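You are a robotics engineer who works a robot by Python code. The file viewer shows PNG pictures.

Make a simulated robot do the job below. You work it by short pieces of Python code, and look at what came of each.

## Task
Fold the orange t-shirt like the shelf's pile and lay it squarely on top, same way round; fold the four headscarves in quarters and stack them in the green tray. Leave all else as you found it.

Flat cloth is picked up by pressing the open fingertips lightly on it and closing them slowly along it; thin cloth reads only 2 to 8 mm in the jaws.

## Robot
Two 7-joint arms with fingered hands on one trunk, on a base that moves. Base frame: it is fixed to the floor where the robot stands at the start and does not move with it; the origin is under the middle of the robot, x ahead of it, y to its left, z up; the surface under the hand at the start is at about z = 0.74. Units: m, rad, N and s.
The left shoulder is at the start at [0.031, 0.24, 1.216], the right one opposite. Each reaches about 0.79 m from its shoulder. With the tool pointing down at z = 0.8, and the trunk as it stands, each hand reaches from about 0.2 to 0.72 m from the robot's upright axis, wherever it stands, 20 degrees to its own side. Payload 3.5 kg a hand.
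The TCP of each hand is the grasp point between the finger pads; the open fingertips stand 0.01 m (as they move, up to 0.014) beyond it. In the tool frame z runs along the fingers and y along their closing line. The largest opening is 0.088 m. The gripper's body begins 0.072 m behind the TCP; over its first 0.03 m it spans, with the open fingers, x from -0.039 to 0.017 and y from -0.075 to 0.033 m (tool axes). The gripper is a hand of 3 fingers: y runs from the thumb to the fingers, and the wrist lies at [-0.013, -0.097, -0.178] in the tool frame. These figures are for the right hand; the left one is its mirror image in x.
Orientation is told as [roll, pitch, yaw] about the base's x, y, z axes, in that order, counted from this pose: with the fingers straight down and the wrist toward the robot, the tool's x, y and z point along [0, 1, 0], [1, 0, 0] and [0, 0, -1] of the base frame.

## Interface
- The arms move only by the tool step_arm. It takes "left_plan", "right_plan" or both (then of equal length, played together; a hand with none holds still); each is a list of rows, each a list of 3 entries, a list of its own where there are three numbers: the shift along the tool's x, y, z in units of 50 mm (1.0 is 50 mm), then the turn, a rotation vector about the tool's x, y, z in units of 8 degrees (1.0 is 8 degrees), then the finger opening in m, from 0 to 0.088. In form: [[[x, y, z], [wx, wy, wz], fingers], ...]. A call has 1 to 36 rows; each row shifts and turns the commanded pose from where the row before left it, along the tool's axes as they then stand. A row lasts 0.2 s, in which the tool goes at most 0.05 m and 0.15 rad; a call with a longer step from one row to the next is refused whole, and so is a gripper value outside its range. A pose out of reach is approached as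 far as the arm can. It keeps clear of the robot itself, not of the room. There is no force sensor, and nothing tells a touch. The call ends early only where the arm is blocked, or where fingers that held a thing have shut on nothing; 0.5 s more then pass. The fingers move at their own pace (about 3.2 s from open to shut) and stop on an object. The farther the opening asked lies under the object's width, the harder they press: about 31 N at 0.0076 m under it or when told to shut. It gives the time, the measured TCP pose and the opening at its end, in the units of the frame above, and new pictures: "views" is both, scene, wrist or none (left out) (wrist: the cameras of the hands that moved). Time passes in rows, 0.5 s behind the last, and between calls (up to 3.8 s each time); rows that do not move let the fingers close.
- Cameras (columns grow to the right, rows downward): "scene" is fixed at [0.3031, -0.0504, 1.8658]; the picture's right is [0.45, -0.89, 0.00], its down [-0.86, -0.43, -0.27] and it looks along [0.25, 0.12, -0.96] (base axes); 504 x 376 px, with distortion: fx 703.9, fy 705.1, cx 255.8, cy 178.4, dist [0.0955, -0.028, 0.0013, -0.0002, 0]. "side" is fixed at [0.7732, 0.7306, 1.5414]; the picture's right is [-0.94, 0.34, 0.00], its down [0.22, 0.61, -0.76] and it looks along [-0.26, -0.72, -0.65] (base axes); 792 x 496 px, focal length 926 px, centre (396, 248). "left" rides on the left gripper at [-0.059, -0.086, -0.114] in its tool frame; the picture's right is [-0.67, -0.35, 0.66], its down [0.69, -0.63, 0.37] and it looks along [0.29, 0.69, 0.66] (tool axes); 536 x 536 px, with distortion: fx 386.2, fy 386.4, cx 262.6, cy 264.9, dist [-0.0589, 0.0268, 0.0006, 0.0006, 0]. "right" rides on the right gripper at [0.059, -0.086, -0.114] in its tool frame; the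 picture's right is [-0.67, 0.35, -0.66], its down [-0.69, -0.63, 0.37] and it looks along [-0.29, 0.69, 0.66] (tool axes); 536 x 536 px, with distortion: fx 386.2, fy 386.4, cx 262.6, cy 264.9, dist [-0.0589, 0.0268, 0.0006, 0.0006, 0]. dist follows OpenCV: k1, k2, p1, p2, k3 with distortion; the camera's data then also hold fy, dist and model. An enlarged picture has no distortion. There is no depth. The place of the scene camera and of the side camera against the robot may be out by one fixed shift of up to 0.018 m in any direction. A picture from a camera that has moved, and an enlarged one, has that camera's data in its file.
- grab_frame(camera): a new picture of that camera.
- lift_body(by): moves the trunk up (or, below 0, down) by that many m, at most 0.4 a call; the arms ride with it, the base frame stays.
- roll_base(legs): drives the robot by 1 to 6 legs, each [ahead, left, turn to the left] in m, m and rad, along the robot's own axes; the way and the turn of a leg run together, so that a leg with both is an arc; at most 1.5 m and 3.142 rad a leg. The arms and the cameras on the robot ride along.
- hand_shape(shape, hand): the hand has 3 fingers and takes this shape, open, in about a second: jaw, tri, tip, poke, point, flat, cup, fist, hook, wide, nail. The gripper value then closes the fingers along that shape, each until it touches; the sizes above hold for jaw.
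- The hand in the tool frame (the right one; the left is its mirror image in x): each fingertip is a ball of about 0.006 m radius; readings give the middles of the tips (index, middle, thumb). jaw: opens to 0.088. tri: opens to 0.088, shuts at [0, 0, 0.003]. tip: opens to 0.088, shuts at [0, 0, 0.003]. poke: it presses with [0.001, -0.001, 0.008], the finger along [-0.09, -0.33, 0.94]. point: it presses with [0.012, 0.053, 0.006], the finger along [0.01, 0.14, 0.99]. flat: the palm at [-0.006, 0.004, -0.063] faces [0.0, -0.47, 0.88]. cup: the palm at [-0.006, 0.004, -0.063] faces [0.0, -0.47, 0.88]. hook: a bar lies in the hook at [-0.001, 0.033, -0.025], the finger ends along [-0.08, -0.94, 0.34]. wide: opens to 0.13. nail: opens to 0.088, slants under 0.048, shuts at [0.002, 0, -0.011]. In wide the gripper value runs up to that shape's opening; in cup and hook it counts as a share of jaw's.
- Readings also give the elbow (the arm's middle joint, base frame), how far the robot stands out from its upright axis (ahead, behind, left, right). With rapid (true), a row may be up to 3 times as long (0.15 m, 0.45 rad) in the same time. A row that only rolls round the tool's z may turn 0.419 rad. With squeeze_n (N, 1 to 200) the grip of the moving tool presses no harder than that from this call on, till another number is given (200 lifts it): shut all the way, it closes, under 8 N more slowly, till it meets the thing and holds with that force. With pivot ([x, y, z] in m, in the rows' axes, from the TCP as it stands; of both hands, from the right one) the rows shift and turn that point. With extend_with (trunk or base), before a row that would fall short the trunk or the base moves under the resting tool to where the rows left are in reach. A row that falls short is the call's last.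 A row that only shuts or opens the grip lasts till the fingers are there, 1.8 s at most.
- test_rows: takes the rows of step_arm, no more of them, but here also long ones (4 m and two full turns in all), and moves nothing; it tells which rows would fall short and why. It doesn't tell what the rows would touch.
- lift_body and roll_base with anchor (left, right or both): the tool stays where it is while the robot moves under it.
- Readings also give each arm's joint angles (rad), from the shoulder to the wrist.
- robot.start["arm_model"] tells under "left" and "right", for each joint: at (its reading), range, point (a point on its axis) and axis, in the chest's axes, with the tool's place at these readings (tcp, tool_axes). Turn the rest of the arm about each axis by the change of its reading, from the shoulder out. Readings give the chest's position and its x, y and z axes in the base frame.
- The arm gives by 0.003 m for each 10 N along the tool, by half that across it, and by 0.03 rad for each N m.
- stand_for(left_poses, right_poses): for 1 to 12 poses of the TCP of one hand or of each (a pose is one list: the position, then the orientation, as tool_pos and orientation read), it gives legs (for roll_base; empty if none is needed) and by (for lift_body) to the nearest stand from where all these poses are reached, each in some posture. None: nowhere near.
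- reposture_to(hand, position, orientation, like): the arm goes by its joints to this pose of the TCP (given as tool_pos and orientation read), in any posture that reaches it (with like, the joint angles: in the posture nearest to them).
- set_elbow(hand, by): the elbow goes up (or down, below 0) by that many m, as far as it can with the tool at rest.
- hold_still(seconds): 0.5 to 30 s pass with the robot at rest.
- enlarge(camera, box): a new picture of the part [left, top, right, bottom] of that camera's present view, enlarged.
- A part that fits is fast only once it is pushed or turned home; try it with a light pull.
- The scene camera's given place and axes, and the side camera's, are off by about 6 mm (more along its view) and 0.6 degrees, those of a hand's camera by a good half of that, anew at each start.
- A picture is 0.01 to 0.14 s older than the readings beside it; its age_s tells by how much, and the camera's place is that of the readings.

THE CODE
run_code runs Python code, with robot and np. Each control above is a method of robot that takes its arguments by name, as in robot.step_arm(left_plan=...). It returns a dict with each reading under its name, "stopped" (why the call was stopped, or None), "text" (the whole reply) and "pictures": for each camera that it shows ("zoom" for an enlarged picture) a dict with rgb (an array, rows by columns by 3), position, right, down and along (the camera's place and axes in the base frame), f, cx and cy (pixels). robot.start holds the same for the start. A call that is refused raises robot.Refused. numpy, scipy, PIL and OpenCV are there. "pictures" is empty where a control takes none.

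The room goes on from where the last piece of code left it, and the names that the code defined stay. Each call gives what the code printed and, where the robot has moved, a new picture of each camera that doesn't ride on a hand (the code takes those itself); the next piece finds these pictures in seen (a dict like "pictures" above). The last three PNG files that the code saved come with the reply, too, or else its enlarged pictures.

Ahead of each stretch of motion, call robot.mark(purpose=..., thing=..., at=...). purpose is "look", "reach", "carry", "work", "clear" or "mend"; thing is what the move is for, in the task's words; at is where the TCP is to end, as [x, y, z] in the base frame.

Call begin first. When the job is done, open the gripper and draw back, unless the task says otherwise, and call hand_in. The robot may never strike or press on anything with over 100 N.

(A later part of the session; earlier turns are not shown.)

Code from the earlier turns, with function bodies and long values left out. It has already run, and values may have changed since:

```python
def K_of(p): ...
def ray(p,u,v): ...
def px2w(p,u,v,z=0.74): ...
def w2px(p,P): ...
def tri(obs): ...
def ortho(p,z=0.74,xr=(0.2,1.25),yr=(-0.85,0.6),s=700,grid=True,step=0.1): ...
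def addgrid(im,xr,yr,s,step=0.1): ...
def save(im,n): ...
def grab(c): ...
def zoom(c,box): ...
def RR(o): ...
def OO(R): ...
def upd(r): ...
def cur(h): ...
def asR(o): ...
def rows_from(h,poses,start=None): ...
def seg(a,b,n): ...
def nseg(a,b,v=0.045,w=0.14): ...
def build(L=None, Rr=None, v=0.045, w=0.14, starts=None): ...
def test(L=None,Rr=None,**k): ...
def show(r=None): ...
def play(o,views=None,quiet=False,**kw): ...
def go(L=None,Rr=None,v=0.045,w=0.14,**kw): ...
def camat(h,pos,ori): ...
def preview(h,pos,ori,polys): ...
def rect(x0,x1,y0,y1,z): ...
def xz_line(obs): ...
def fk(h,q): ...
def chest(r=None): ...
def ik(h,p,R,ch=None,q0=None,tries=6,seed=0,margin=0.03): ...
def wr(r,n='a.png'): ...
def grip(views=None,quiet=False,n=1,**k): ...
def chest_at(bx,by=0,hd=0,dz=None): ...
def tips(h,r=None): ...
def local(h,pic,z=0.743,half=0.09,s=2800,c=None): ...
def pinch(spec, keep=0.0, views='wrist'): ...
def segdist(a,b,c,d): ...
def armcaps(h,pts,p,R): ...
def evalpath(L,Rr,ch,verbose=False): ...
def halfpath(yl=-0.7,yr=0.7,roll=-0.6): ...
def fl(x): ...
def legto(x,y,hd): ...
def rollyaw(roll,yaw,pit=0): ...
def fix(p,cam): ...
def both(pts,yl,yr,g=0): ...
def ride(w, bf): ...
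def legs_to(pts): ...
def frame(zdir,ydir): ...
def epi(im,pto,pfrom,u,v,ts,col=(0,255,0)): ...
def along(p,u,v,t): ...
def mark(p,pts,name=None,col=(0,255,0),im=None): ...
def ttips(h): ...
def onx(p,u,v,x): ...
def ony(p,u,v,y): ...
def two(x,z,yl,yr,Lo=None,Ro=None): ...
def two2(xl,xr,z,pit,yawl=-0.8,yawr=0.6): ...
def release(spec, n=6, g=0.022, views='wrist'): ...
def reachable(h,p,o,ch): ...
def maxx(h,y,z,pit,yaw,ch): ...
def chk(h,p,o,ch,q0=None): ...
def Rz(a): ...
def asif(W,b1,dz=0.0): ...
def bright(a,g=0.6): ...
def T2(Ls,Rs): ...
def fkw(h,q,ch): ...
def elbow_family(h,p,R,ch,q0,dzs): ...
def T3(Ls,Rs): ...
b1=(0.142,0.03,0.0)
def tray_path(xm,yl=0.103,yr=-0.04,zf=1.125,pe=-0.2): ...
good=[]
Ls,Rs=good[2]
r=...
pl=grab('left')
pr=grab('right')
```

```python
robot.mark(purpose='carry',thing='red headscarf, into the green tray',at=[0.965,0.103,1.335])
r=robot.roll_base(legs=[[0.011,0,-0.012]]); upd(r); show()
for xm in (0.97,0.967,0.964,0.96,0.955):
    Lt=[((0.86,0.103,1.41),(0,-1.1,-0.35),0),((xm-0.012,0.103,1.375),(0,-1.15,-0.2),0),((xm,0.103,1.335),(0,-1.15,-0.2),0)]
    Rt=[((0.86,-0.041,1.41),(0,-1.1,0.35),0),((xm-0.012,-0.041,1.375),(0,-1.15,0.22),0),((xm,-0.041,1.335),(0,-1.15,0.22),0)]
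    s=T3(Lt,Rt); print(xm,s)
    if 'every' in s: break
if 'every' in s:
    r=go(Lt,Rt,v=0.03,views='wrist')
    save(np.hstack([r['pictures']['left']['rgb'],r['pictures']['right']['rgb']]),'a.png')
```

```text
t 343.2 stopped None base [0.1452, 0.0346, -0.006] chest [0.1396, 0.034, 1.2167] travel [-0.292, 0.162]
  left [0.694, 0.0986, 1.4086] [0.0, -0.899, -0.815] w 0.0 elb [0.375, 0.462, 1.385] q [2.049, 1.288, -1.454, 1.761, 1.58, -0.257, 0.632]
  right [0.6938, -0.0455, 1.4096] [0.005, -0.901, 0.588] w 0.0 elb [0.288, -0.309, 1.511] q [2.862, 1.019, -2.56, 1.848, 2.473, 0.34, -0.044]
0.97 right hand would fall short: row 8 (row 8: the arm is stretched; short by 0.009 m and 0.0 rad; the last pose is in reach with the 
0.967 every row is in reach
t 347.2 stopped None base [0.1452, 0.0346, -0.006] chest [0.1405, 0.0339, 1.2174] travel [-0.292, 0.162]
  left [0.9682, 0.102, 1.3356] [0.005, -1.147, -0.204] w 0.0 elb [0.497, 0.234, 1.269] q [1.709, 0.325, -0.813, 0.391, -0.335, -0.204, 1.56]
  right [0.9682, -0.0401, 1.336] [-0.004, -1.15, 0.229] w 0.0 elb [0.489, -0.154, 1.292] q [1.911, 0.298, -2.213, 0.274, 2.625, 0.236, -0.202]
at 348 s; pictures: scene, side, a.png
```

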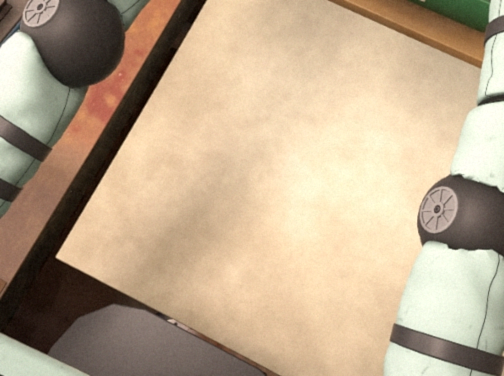

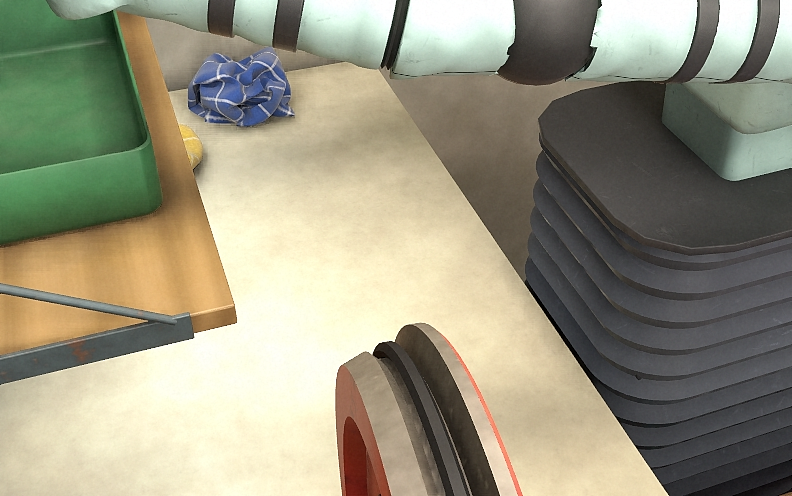

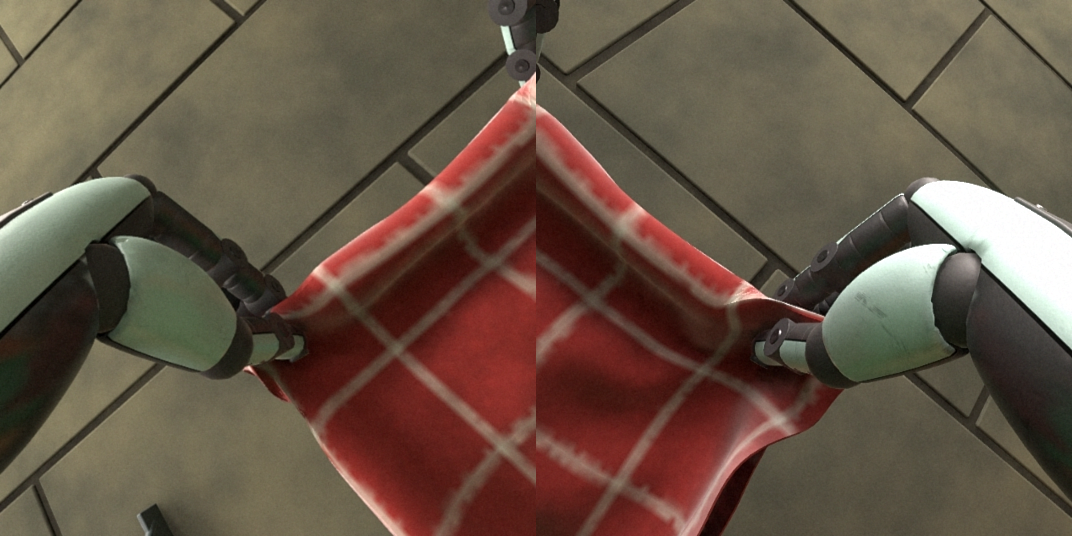

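```python
yl,yr=0.103,-0.041
def two3(x,z,pit,yw,yl=None,yr=None): return ((x,0.103 if yl is None else yl,z),(0,pit,-yw),0.0),((x,-0.041 if yr is None else yr,z),(0,pit,yw+0.05),0.0)
W=[two3(0.964,1.315,-1.12,0.2),two3(0.90,1.248,-0.85,0.3),two3(0.845,1.194,-0.5,0.4),two3(0.815,1.17,-0.25,0.45)]
Lt=[w[0] for w in W]; Rt=[w[1] for w in W]
s=T3(Lt,Rt); print(s)
if 'every' in s:
    robot.mark(purpose='carry',thing='red headscarf, into the green tray',at=[0.80,0.103,1.16])
    r=go(Lt,Rt,v=0.03,views='wrist')
    save(np.hstack([r['pictures']['left']['rgb'],r['pictures']['right']['rgb']]),'a.png')
    zs=zoom('side',[0,0,260,240]); save(zs['rgb'],'b.png')
```

```text
every row is in reach
t 351.8 stopped None base [0.1452, 0.0345, -0.006] chest [0.1402, 0.0341, 1.2163] travel [-0.292, 0.162]
  left [0.812, 0.1028, 1.1699] [0.0, -0.253, -0.45] w 0.0 elb [0.475, 0.367, 1.303] q [1.745, 0.812, -1.382, 1.278, 1.616, -0.923, 0.799]
  right [0.8118, -0.0402, 1.1698] [0.003, -0.25, 0.494] w 0.0 elb [0.443, -0.232, 1.409] q [2.243, 0.656, -2.347, 1.234, 2.67, -0.323, 0.059]
at 352 s; pictures: scene, side, a.png, b.png
```

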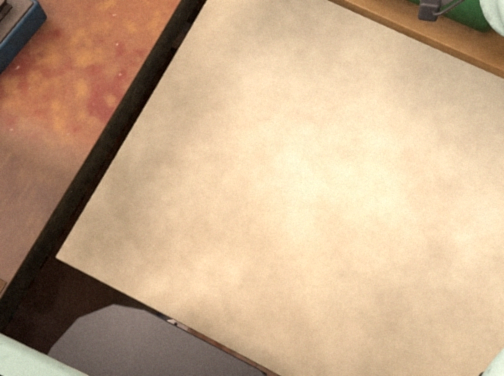

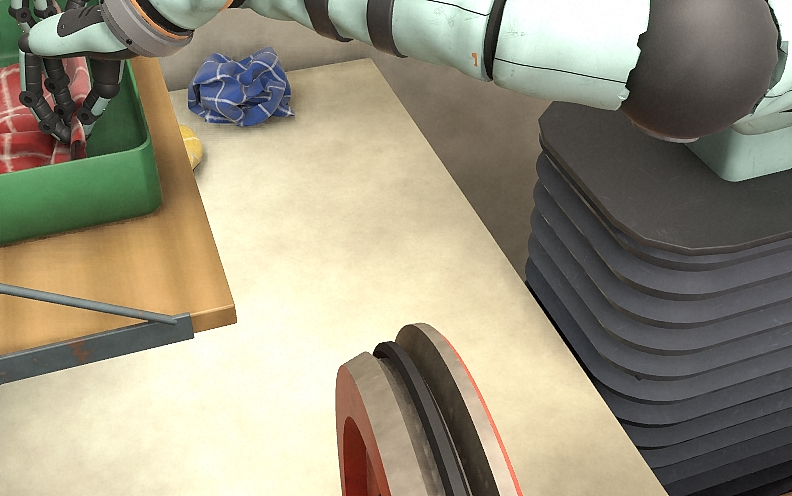

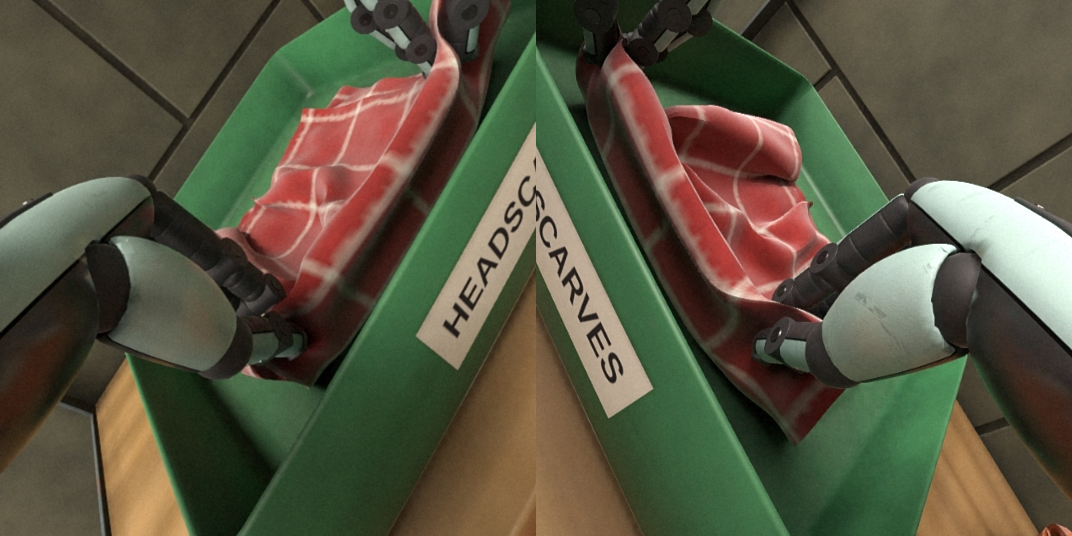

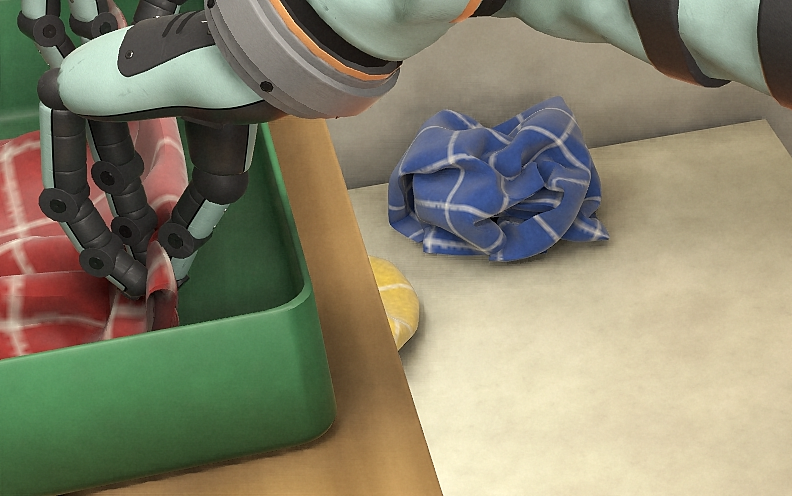

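```python
a=ortho(r['pictures']['left'],1.14,(0.74,1.06),(-0.14,0.19),1600); b=ortho(r['pictures']['right'],1.14,(0.74,1.06),(-0.14,0.19),1600)
save(np.hstack([np.array(a),np.array(b)]),'a.png')
zl=zoom('left',[200,40,480,320]); zr=zoom('right',[70,60,330,320]); save(np.hstack([zl['rgb'],zr['rgb']]),'b.png')
```

```text
at 352 s; pictures: a.png, b.png
```

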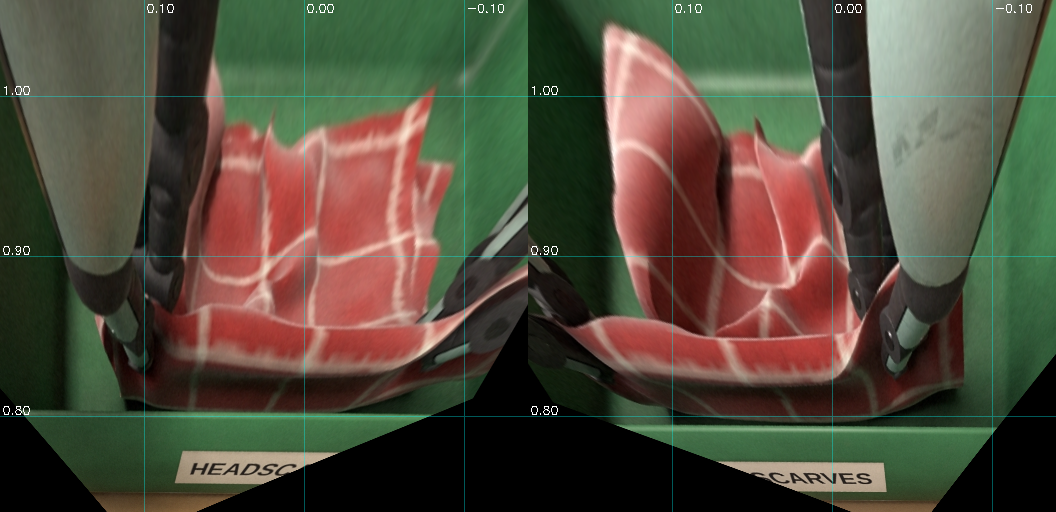

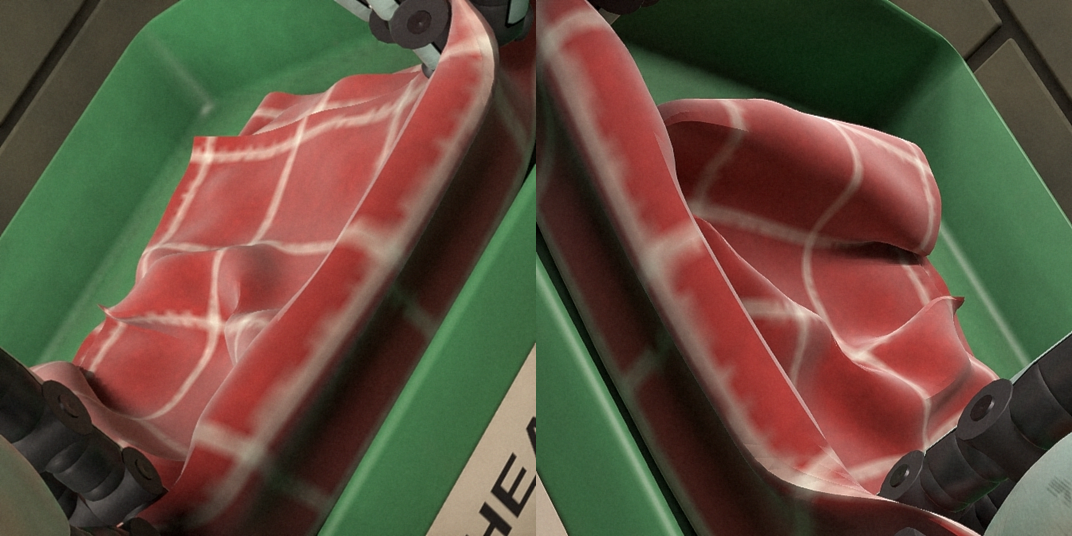

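```python
W=[two3(0.79,1.155,-0.05,0.55,0.106,-0.043)]
Lt=[w[0] for w in W]; Rt=[w[1] for w in W]
s=T3(Lt,Rt); print(s)
r=go(Lt,Rt,v=0.012,w=0.08,views='wrist')
save(np.hstack([r['pictures']['left']['rgb'],r['pictures']['right']['rgb']]),'a.png')
zs=zoom('side',[0,0,260,240]); save(zs['rgb'],'b.png')
```

```text
every row is in reach
t 353.1 stopped None base [0.1452, 0.0346, -0.006] chest [0.1404, 0.0339, 1.2157] travel [-0.292, 0.162]
  left [0.7897, 0.1034, 1.1553] [-0.007, -0.058, -0.552] w 0.0 elb [0.48, 0.353, 1.302] q [1.756, 0.764, -1.358, 1.176, 1.909, -1.129, 0.595]
  right [0.79, -0.0419, 1.1551] [0.0, -0.054, 0.599] w 0.0 elb [0.456, -0.248, 1.383] q [2.124, 0.696, -2.1, 1.138, 2.574, -0.712, 0.138]
at 353 s; pictures: scene, side, a.png, b.png
```

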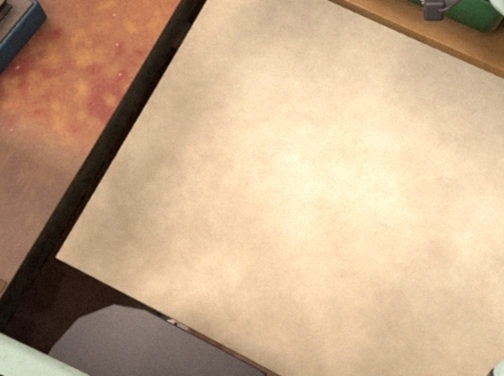

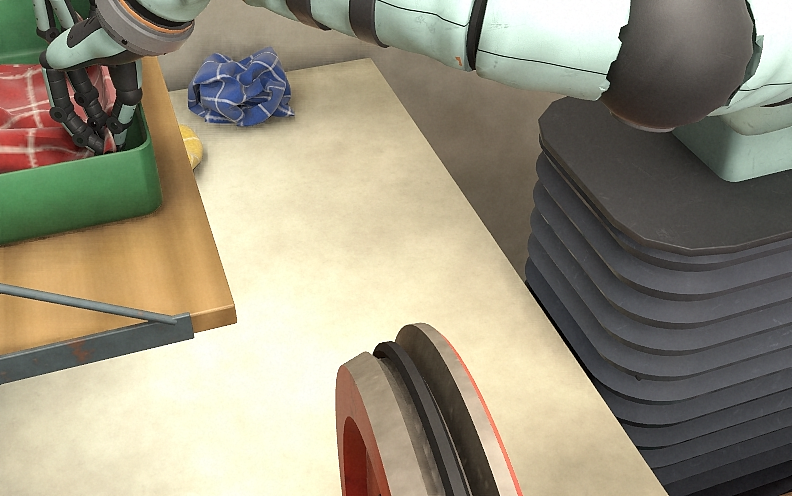

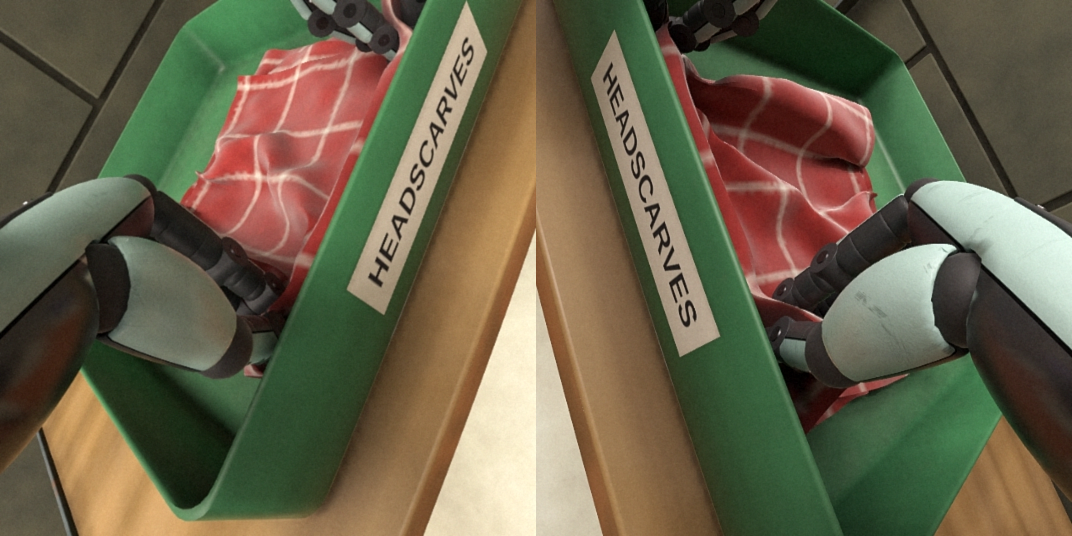

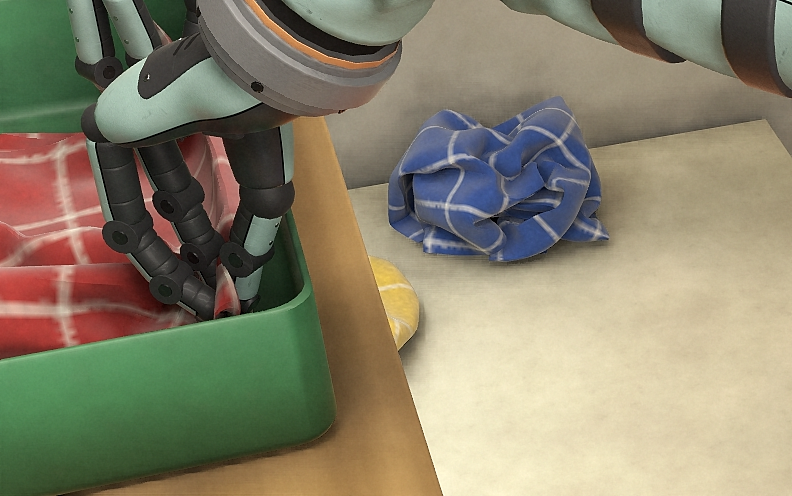

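```python
robot.mark(purpose='clear',thing='red headscarf',at=[0.775,0.125,1.26])
dl=np.array([np.cos(-0.55),np.sin(-0.55),0]); dr=np.array([np.cos(0.6),np.sin(0.6),0])
r=release({'left':(dl*0.006,[(dl*0.004+[0,0,0.03],None,0.022,2),((-0.008,0.005,0.06),None,0.022,2),((-0.015,0.025,0.105),(0,0,-0.3),0.022,2)]),
           'right':(dr*0.006,[(dr*0.004+[0,0,0.03],None,0.022,2),((-0.008,-0.005,0.06),None,0.022,2),((-0.015,-0.025,0.105),(0,0,0.3),0.022,2)])})
save(np.hstack([r['pictures']['left']['rgb'],r['pictures']['right']['rgb']]),'a.png')
a=ortho(r['pictures']['left'],1.135,(0.74,1.06),(-0.14,0.19),1600); b=ortho(r['pictures']['right'],1.135,(0.74,1.06),(-0.14,0.19),1600)
save(np.hstack([np.array(a),np.array(b)]),'b.png')
```

```text
Traceback (most recent call last):
  File "code156", line 3, in <module>
    r=release({'left':(dl*0.006,[(dl*0.004+[0,0,0.03],None,0.022,2),((-0.008,0.005,0.06),None,0.022,2),((-0.015,0.025,0.105),(0,0,-0.3),0.022,2)]),
  File "code115", line 9, in release
    return play(o,views=views)
  File "code4", line 55, in play
    r=upd(robot.step_arm(**args,**kw))
          ~~~~~~~~~~~~~~^^^^^^^^^^^^^
Refused: row 11 steps farther than a row can; nothing moved
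at 353 s; pictures: scene, side
```

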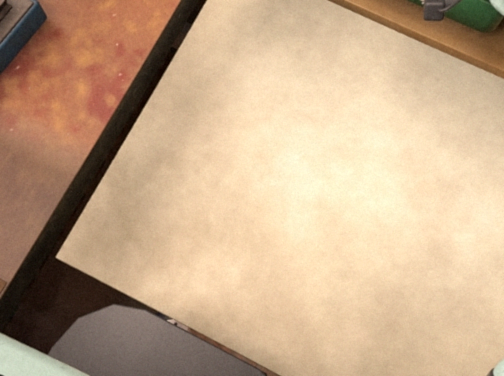

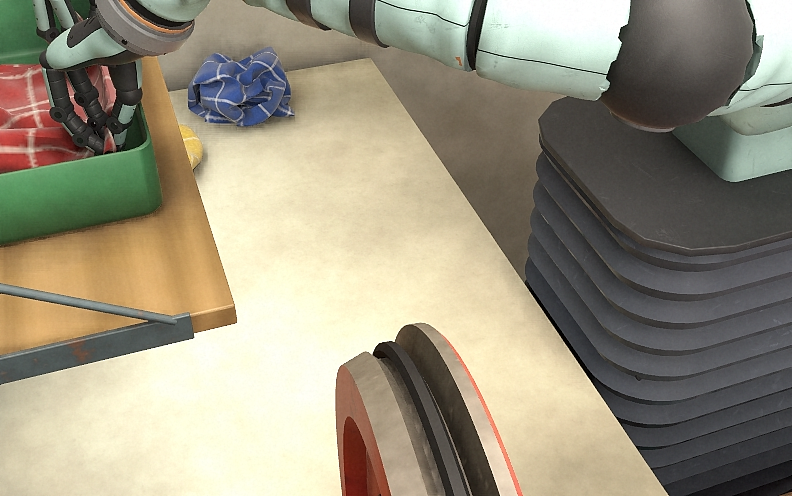

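```python
r=release({'left':(dl*0.006,[(dl*0.004+[0,0,0.03],None,0.022,2),((-0.008,0.005,0.06),None,0.022,2),((-0.015,0.025,0.105),(0,0,-0.3),0.022,3)]),
           'right':(dr*0.006,[(dr*0.004+[0,0,0.03],None,0.022,2),((-0.008,-0.005,0.06),None,0.022,2),((-0.015,-0.025,0.105),(0,0,0.3),0.022,3)])})
save(np.hstack([r['pictures']['left']['rgb'],r['pictures']['right']['rgb']]),'a.png')
a=ortho(r['pictures']['left'],1.135,(0.74,1.06),(-0.14,0.19),1600); b=ortho(r['pictures']['right'],1.135,(0.74,1.06),(-0.14,0.19),1600)
save(np.hstack([np.array(a),np.array(b)]),'b.png')
```

```text
t 356.2 stopped None base [0.1452, 0.0346, -0.006] chest [0.1395, 0.0337, 1.2157] travel [-0.292, 0.162]
  left [0.7751, 0.1307, 1.2594] [0.005, 0.005, -0.295] w 0.0224 elb [0.461, 0.338, 1.367] q [1.991, 0.782, -1.424, 1.075, 2.075, -1.44, 0.883]
  right [0.7751, -0.0688, 1.2595] [-0.004, 0.0, 0.304] w 0.0236 elb [0.432, -0.25, 1.42] q [2.251, 0.745, -1.981, 1.065, 2.447, -1.117, 0.649]
at 356 s; pictures: scene, side, a.png, b.png
```

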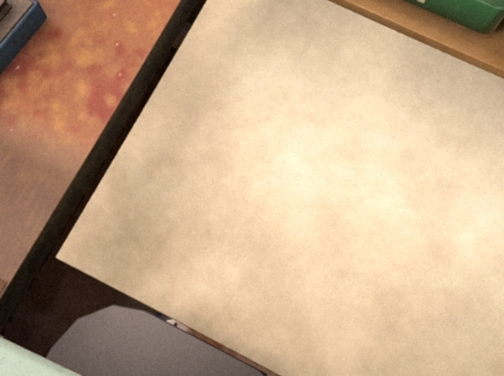

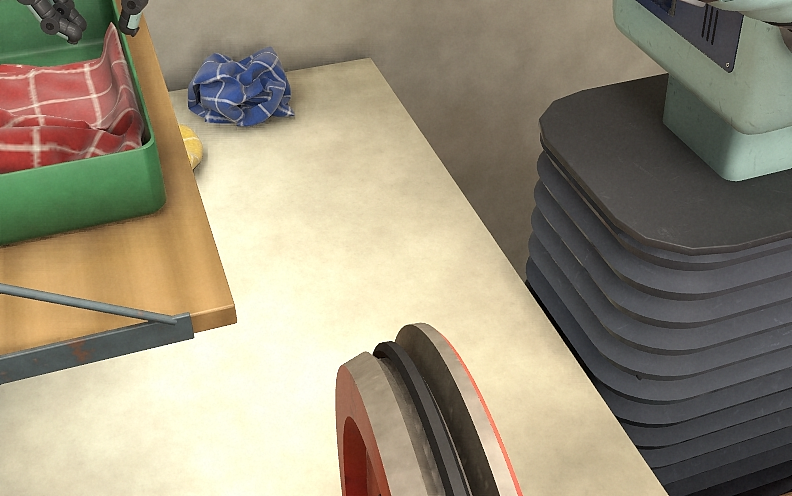

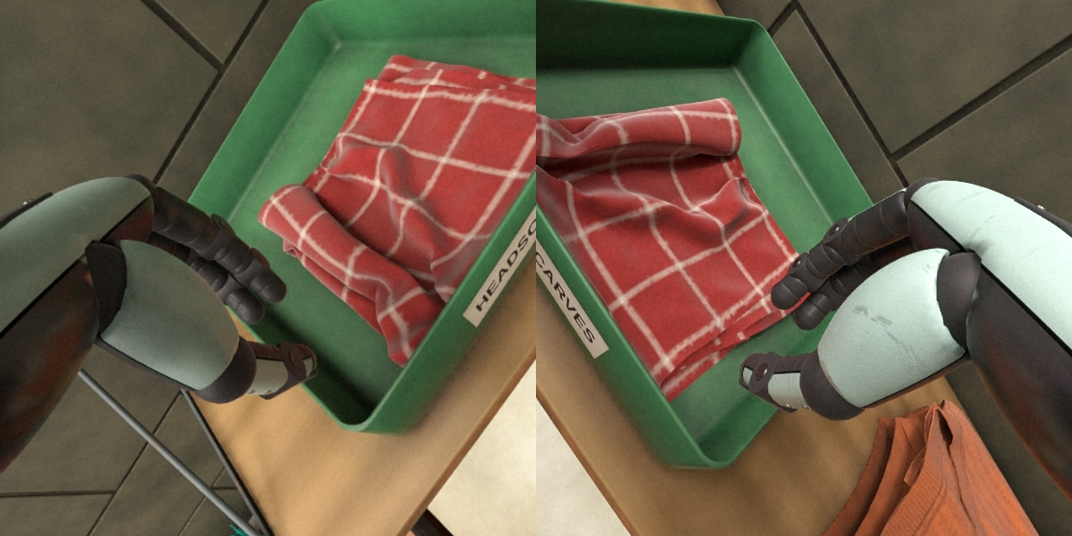

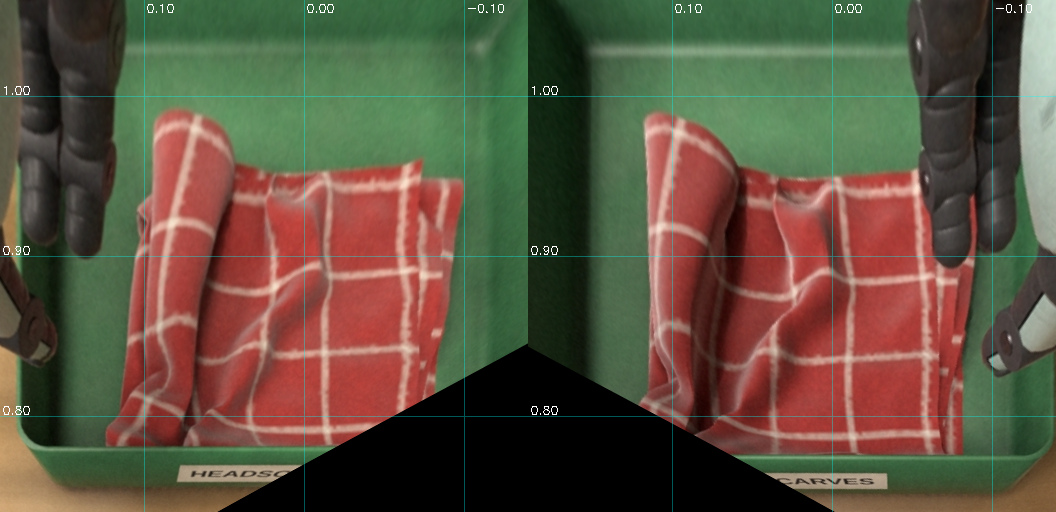

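```python
show()
zs=zoom('side',[0,0,240,250]); zl=zoom('left',[230,130,490,390]); zr=zoom('right',[0,60,260,320])
save(zs['rgb'],'a.png'); save(np.hstack([zl['rgb'],zr['rgb']]),'b.png')
psn=fix(grab('side'),'side'); print(px2w(psn,165,207,1.125),px2w(psn,162,208,1.125))
```

```text
t 356.2 stopped None base [0.1452, 0.0346, -0.006] chest [0.1395, 0.0337, 1.2157] travel [-0.292, 0.162]
  left [0.7751, 0.1307, 1.2594] [0.005, 0.005, -0.295] w 0.0224 elb [0.461, 0.338, 1.367] q [1.991, 0.782, -1.424, 1.075, 2.075, -1.44, 0.883]
  right [0.7751, -0.0688, 1.2595] [-0.004, 0.0, 0.304] w 0.0236 elb [0.432, -0.25, 1.42] q [2.251, 0.745, -1.981, 1.065, 2.447, -1.117, 0.649]
[0.7585 0.1607 1.125 ] [0.7608 0.1612 1.125 ]
at 356 s; pictures: a.png, b.png
```

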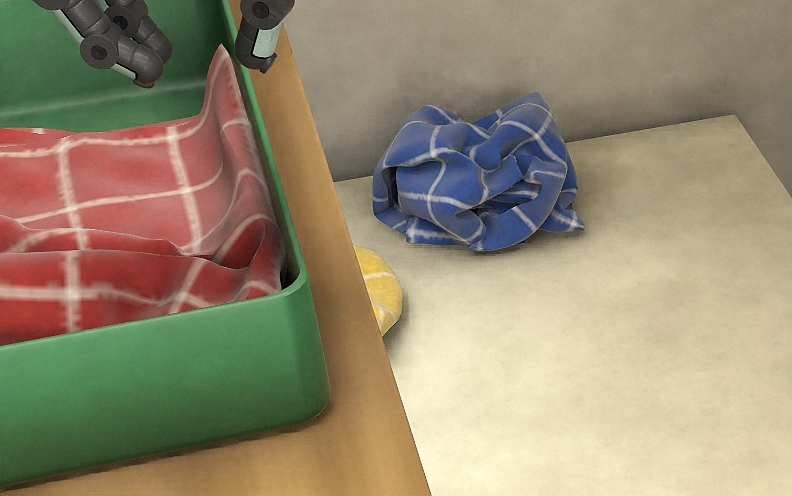

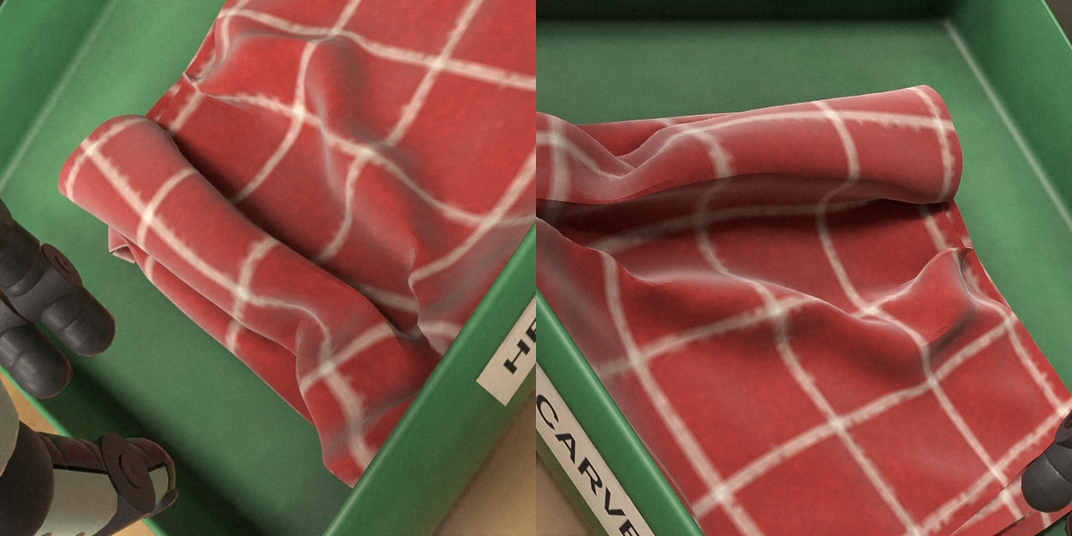

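```python
for n,a,b in [('5th x border',(90,150),(409,125)),('5th x 2',(148,215),(305,122)),('5th x 3',(243,292),(175,128)),('7th x 2',(300,113),(332,310)),('7th x 3',(362,152),(238,303)),('8th x 2',(335,35),(395,378)),('8th x 3',(440,63),(302,422))]:
    P,e=tri([(zl,*a),(zr,*b)]); print(n,np.round(P,4),np.round(e,4))
pl=grab('left'); pr=grab('right')
print('floor corner R',tri([(pl,338,42),(pr,0,0)])[0] if False else '', px2w(pl,338,42,1.127), px2w(pr,200,68,1.127))
```

```text
5th x border [0.931  0.0732 1.173 ] [0.0005 0.0005]
5th x 2 [0.8872 0.0844 1.167 ] [0.0001 0.0001]
5th x 3 [0.837  0.0906 1.1621] [0.0019 0.0019]
7th x 2 [0.8712 0.0218 1.1428] [0.0011 0.0011]
7th x 3 [0.8289 0.0319 1.1555] [0.0014 0.0014]
8th x 2 [ 0.8806 -0.012   1.1404] [0.0005 0.0005]
8th x 3 [ 0.8344 -0.0106  1.1397] [0.0008 0.0008]
floor corner R  [ 1.0452 -0.1229  1.127 ] [1.0426 0.1568 1.127 ]
at 356 s; pictures: none, as the robot has not moved
```

```python
o=(0,-0.4,-0.2)
Lt=[((0.89,0.035,1.20),o,0.02),((0.893,0.036,1.152),o,0.02,0.025),((0.893,0.10,1.149),o,0.02,0.018),((0.893,0.135,1.144),o,0.02,0.015)]
s=T3(Lt,None); print(s)
if 'every' in s:
    robot.mark(purpose='work',thing='red headscarf: smooth its rolled edge',at=[0.893,0.135,1.144])
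    r=go(Lt,None,v=0.04,views='wrist')
    pr=grab('right'); zs=zoom('side',[0,0,240,250])
    save(np.hstack([r['pictures']['left']['rgb'],pr['rgb']]),'a.png'); save(zs['rgb'],'b.png')
```

```text
every row is in reach
t 360.0 stopped None base [0.1452, 0.0346, -0.006] chest [0.1398, 0.0339, 1.2172] travel [-0.292, 0.162]
  left [0.8931, 0.1343, 1.1444] [0.004, -0.4, -0.202] w 0.0214 elb [0.489, 0.325, 1.292] q [1.761, 0.661, -1.593, 0.969, 1.358, -0.688, 1.026]
  right [0.7758, -0.0681, 1.2599] [-0.004, 0.002, 0.304] w 0.0236 elb [0.432, -0.25, 1.421] q [2.25, 0.744, -1.981, 1.063, 2.447, -1.115, 0.649]
at 360 s; pictures: scene, side, a.png, b.png
```

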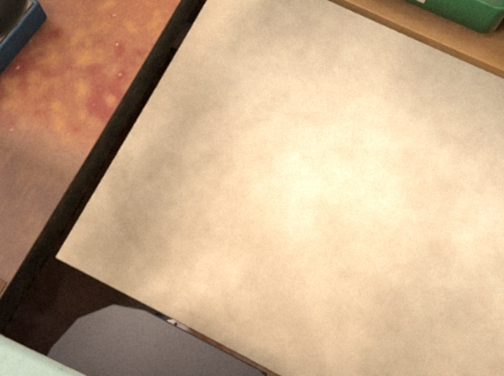

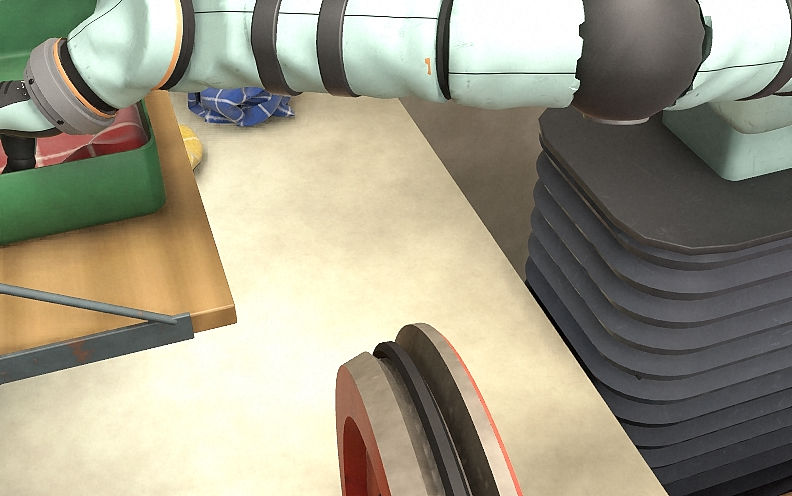

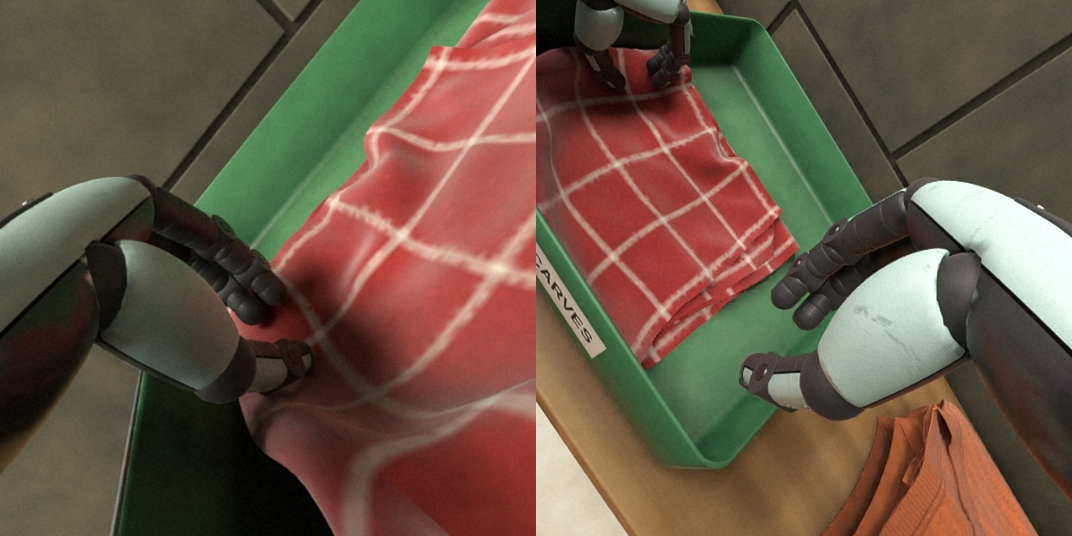

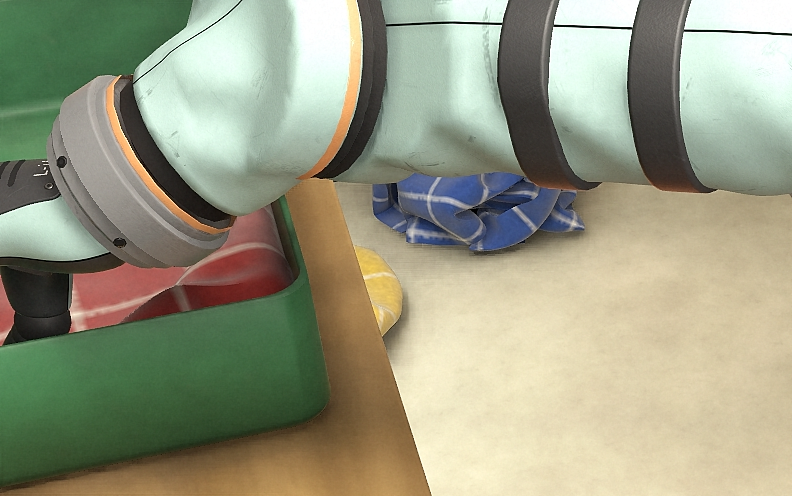

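```python
oL=(0,-0.4,-0.2); oR=(0,-0.4,0.2)
Lt=[((0.89,0.13,1.165),oL,0.02),((0.886,0.112,1.162),oL,0.02),((0.886,0.112,1.1435),oL,0.02,0.012),((0.918,0.10,1.1435),oL,0.02,0.01)]
Rt=[((0.85,-0.035,1.21),(0,-0.25,0.25),0.02),((0.886,-0.018,1.165),oR,0.02),((0.886,-0.018,1.1435),oR,0.02,0.012),((0.918,-0.03,1.1435),oR,0.02,0.01)]
s=T3(Lt,Rt); print(s)
if 'every' in s:
    robot.mark(purpose='work',thing='red headscarf: slide it clear of the tray wall',at=[0.918,0.10,1.1435])
    r=go(Lt,Rt,v=0.04,views='wrist')
    zs=zoom('side',[0,0,240,250])
    save(np.hstack([r['pictures']['left']['rgb'],r['pictures']['right']['rgb']]),'a.png'); save(zs['rgb'],'b.png')
```

```text
every row is in reach
t 363.3 stopped None base [0.1452, 0.0346, -0.006] chest [0.1409, 0.0338, 1.2154] travel [-0.292, 0.162]
  left [0.919, 0.0988, 1.1437] [0.004, -0.4, -0.201] w 0.0214 elb [0.498, 0.259, 1.272] q [1.759, 0.435, -1.541, 0.606, 1.525, -0.677, 0.771]
  right [0.92, -0.0298, 1.1434] [0.002, -0.398, 0.201] w 0.0182 elb [0.493, -0.173, 1.284] q [1.848, 0.368, -1.888, 0.522, 1.904, -0.555, 0.658]
at 363 s; pictures: scene, side, a.png, b.png
```

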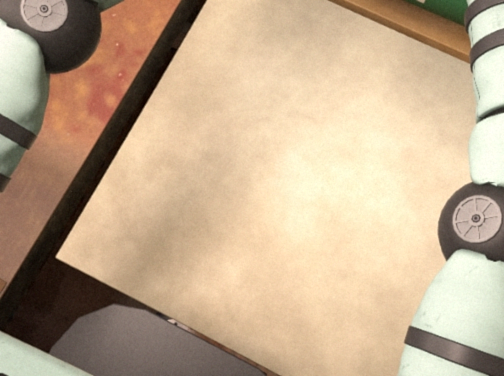

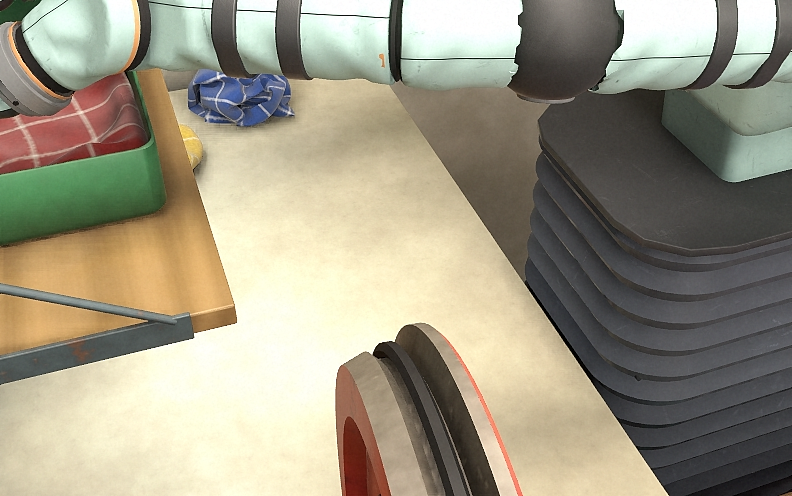

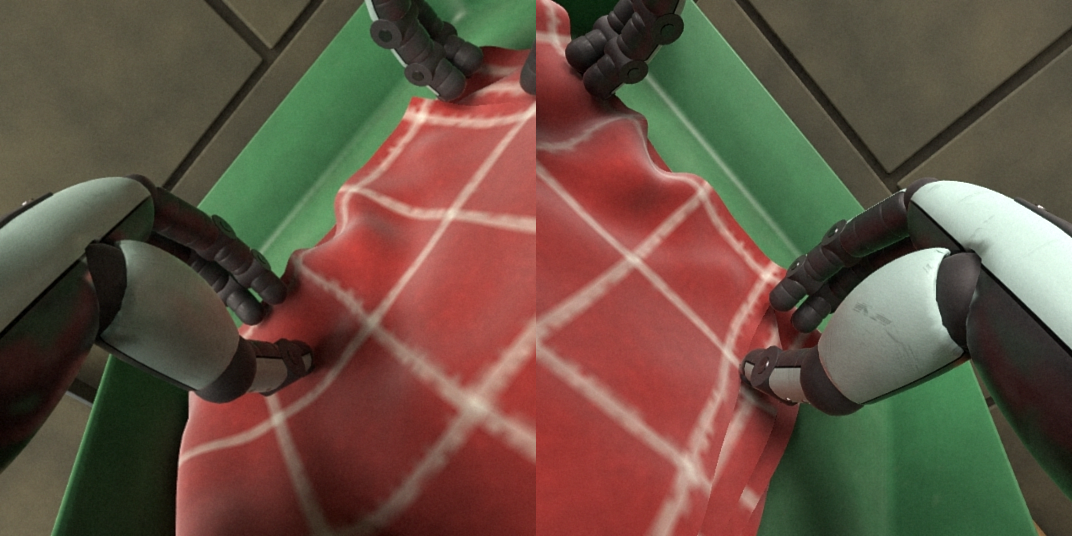

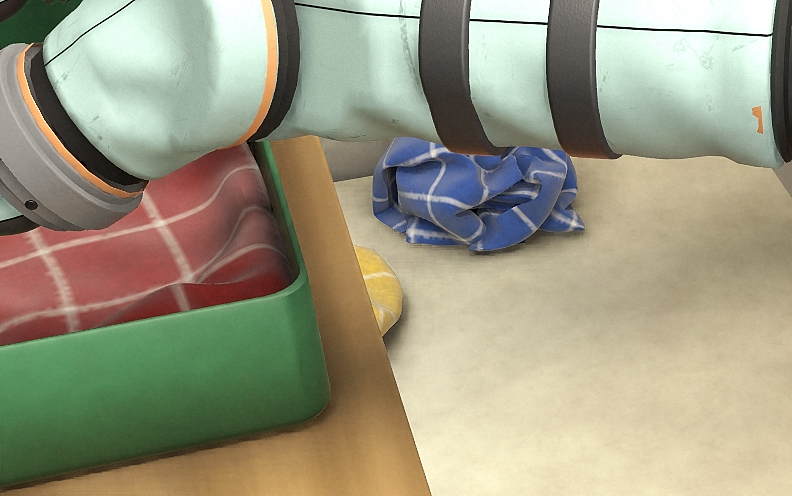

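```python
a=ortho(r['pictures']['left'],1.138,(0.8,1.06),(-0.14,0.19),1600); b=ortho(r['pictures']['right'],1.138,(0.8,1.06),(-0.14,0.19),1600)
save(np.hstack([np.array(a),np.array(b)]),'a.png')
pl=r['pictures']['left']; pr=r['pictures']['right']
print(tri([(pl,452,213),(pr,632-536,260)]), tri([(pl,420,117),(pr,770-536,277)]))
print(tips('left'),tips('right'))
```

```text
(array([0.8911, 0.0267, 1.1373]), array([0.0013, 0.0013])) (array([ 0.9426, -0.0091,  1.1455]), array([0.0006, 0.0006]))
[[0.9339 0.0904 1.147 ]
 [0.9365 0.1041 1.1474]
 [0.905  0.1017 1.136 ]] [[ 0.935  -0.022   1.1475]
 [ 0.9373 -0.0353  1.1461]
 [ 0.9068 -0.0326  1.1344]]
at 363 s; pictures: a.png
```

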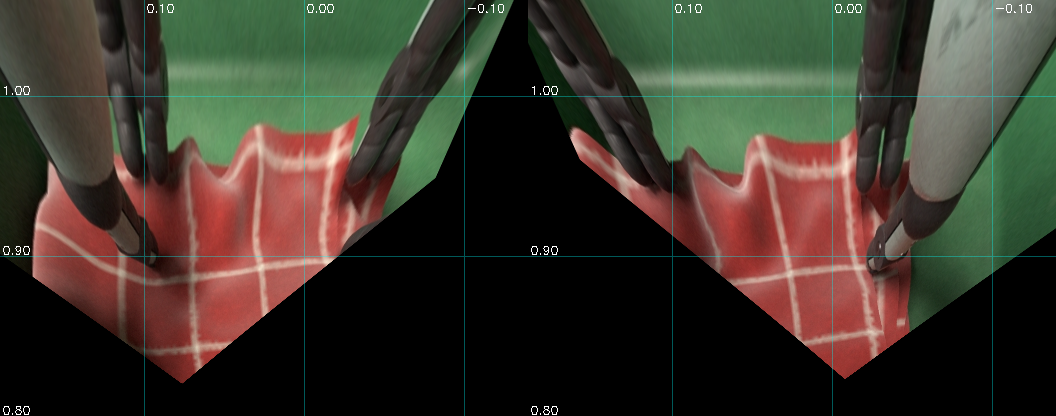

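```python
Lt=[((0.90,0.115,1.158),oL,0.02),((0.888,0.122,1.155),oL,0.02),((0.888,0.122,1.138),oL,0.02,0.01)]
Rt=[((0.90,-0.012,1.158),oR,0.02),((0.888,-0.004,1.155),oR,0.02),((0.888,-0.004,1.138),oR,0.02,0.01)]
r=go(Lt,Rt,v=0.03)
print(tips('left')[2],tips('right')[2])
zl_,zr_=cur('left')[0][2],cur('right')[0][2]
Lt=[((0.915,0.10,min(zl_-0.0015,1.138)),oL,0.02)]; Rt=[((0.915,-0.026,min(zr_-0.0015,1.138)),oR,0.02)]
r=go(Lt,Rt,v=0.009,views='wrist')
pl=r['pictures']['left']; pr=r['pictures']['right']
a=ortho(pl,1.138,(0.8,1.06),(-0.14,0.19),1600); b=ortho(pr,1.138,(0.8,1.06),(-0.14,0.19),1600)
save(np.hstack([np.array(a),np.array(b)]),'a.png')
zs=zoom('side',[0,0,240,250]); save(zs['rgb'],'b.png')
```

```text
t 364.8 stopped None base [0.1452, 0.0345, -0.004] chest [0.1384, 0.0343, 1.2169] travel [-0.292, 0.162]
  left [0.8842, 0.1231, 1.1398] [-0.005, -0.405, -0.199] w 0.0213 elb [0.4889, 0.324, 1.296] q [1.78, 0.663, -1.639, 1.023, 1.304, -0.681, 1.134]
  right [0.885, -0.0038, 1.1402] [0.0, -0.402, 0.194] w 0.019 elb [0.482, -0.181, 1.331] q [1.998, 0.428, -2.126, 0.873, 1.627, -0.475, 1.185]
[0.8731 0.1254 1.1324] [ 0.8734 -0.0055  1.1328]
t 366.4 stopped None base [0.1452, 0.0346, -0.006] chest [0.1353, 0.0345, 1.2169] travel [-0.292, 0.162]
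  left [0.9135, 0.1007, 1.1414] [0.0, -0.396, -0.201] w 0.0206 elb [0.498, 0.26, 1.27] q [1.749, 0.433, -1.543, 0.602, 1.531, -0.67, 0.764]
  right [0.913, -0.0244, 1.1419] [0.005, -0.4, 0.199] w 0.0167 elb [0.492, -0.173, 1.283] q [1.841, 0.365, -1.883, 0.538, 1.864, -0.55, 0.698]
at 366 s; pictures: scene, side, a.png, b.png
```

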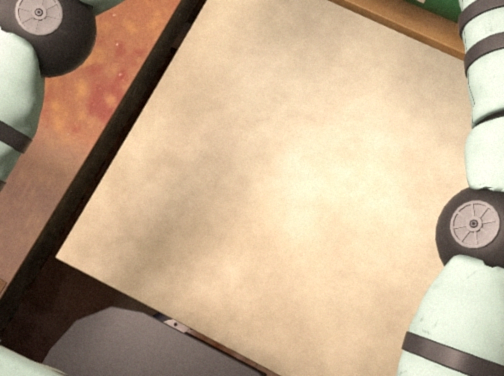

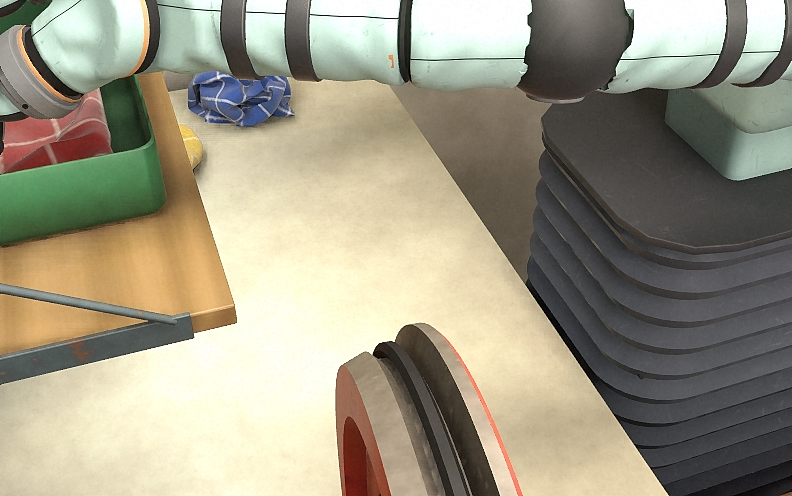

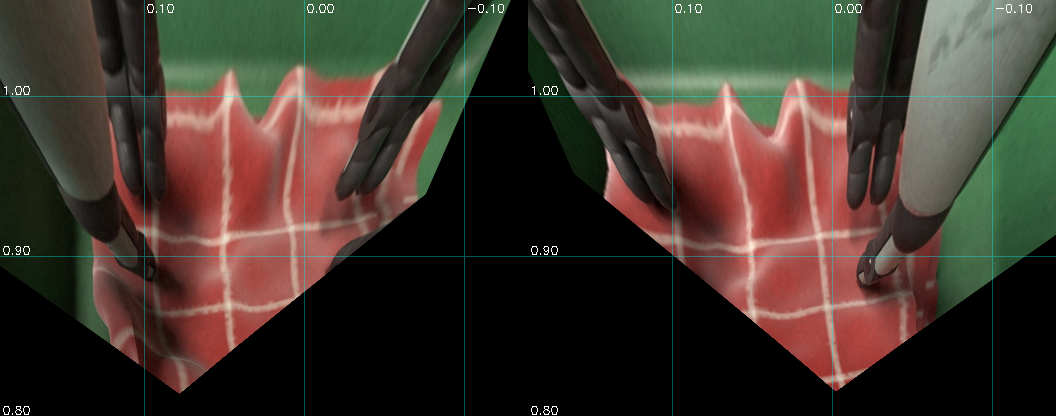

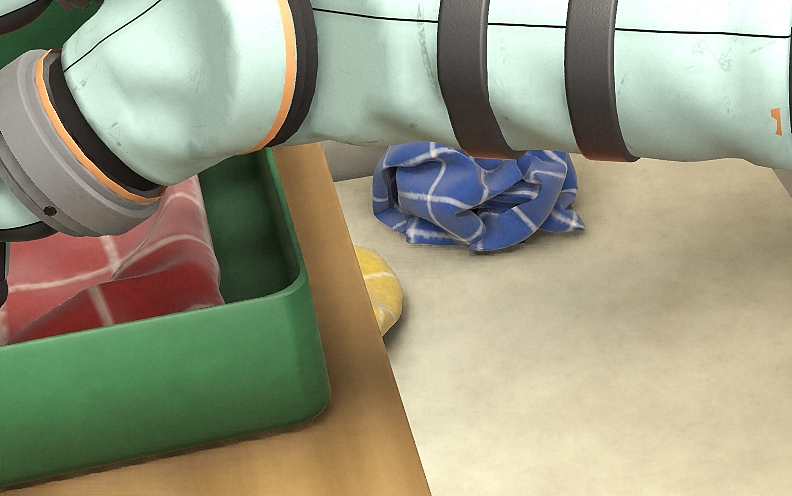

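```python
robot.mark(purpose='clear',thing='red headscarf',at=[0.76,0.14,1.26])
Lt=[((0.905,0.102,1.18),oL,0.02),((0.76,0.14,1.26),(0,0,-0.3),0.03)]
Rt=[((0.905,-0.026,1.18),oR,0.02),((0.76,-0.08,1.26),(0,0,0.3),0.03)]
r=go(Lt,Rt,views='wrist')
pl=r['pictures']['left']; pr=r['pictures']['right']
save(np.hstack([pl['rgb'],pr['rgb']]),'a.png')
a=ortho(pl,1.138,(0.74,1.06),(-0.14,0.19),1600); b=ortho(pr,1.138,(0.74,1.06),(-0.14,0.19),1600)
save(np.hstack([np.array(a),np.array(b)]),'b.png')
zs=zoom('side',[165,30,315,140]); save(zs['rgb'],'c.png')
```

```text
t 368.6 stopped None base [0.1452, 0.0346, -0.006] chest [0.1391, 0.0337, 1.2165] travel [-0.292, 0.162]
  left [0.7632, 0.1391, 1.2559] [0.002, -0.002, -0.3] w 0.0301 elb [0.451, 0.356, 1.376] q [2.019, 0.853, -1.497, 1.185, 2.091, -1.374, 0.901]
  right [0.7607, -0.0811, 1.2541] [0.0, -0.002, 0.3] w 0.0287 elb [0.428, -0.28, 1.414] q [2.206, 0.845, -1.864, 1.197, 2.299, -1.143, 0.754]
at 369 s; pictures: scene, side, a.png, b.png, c.png
```

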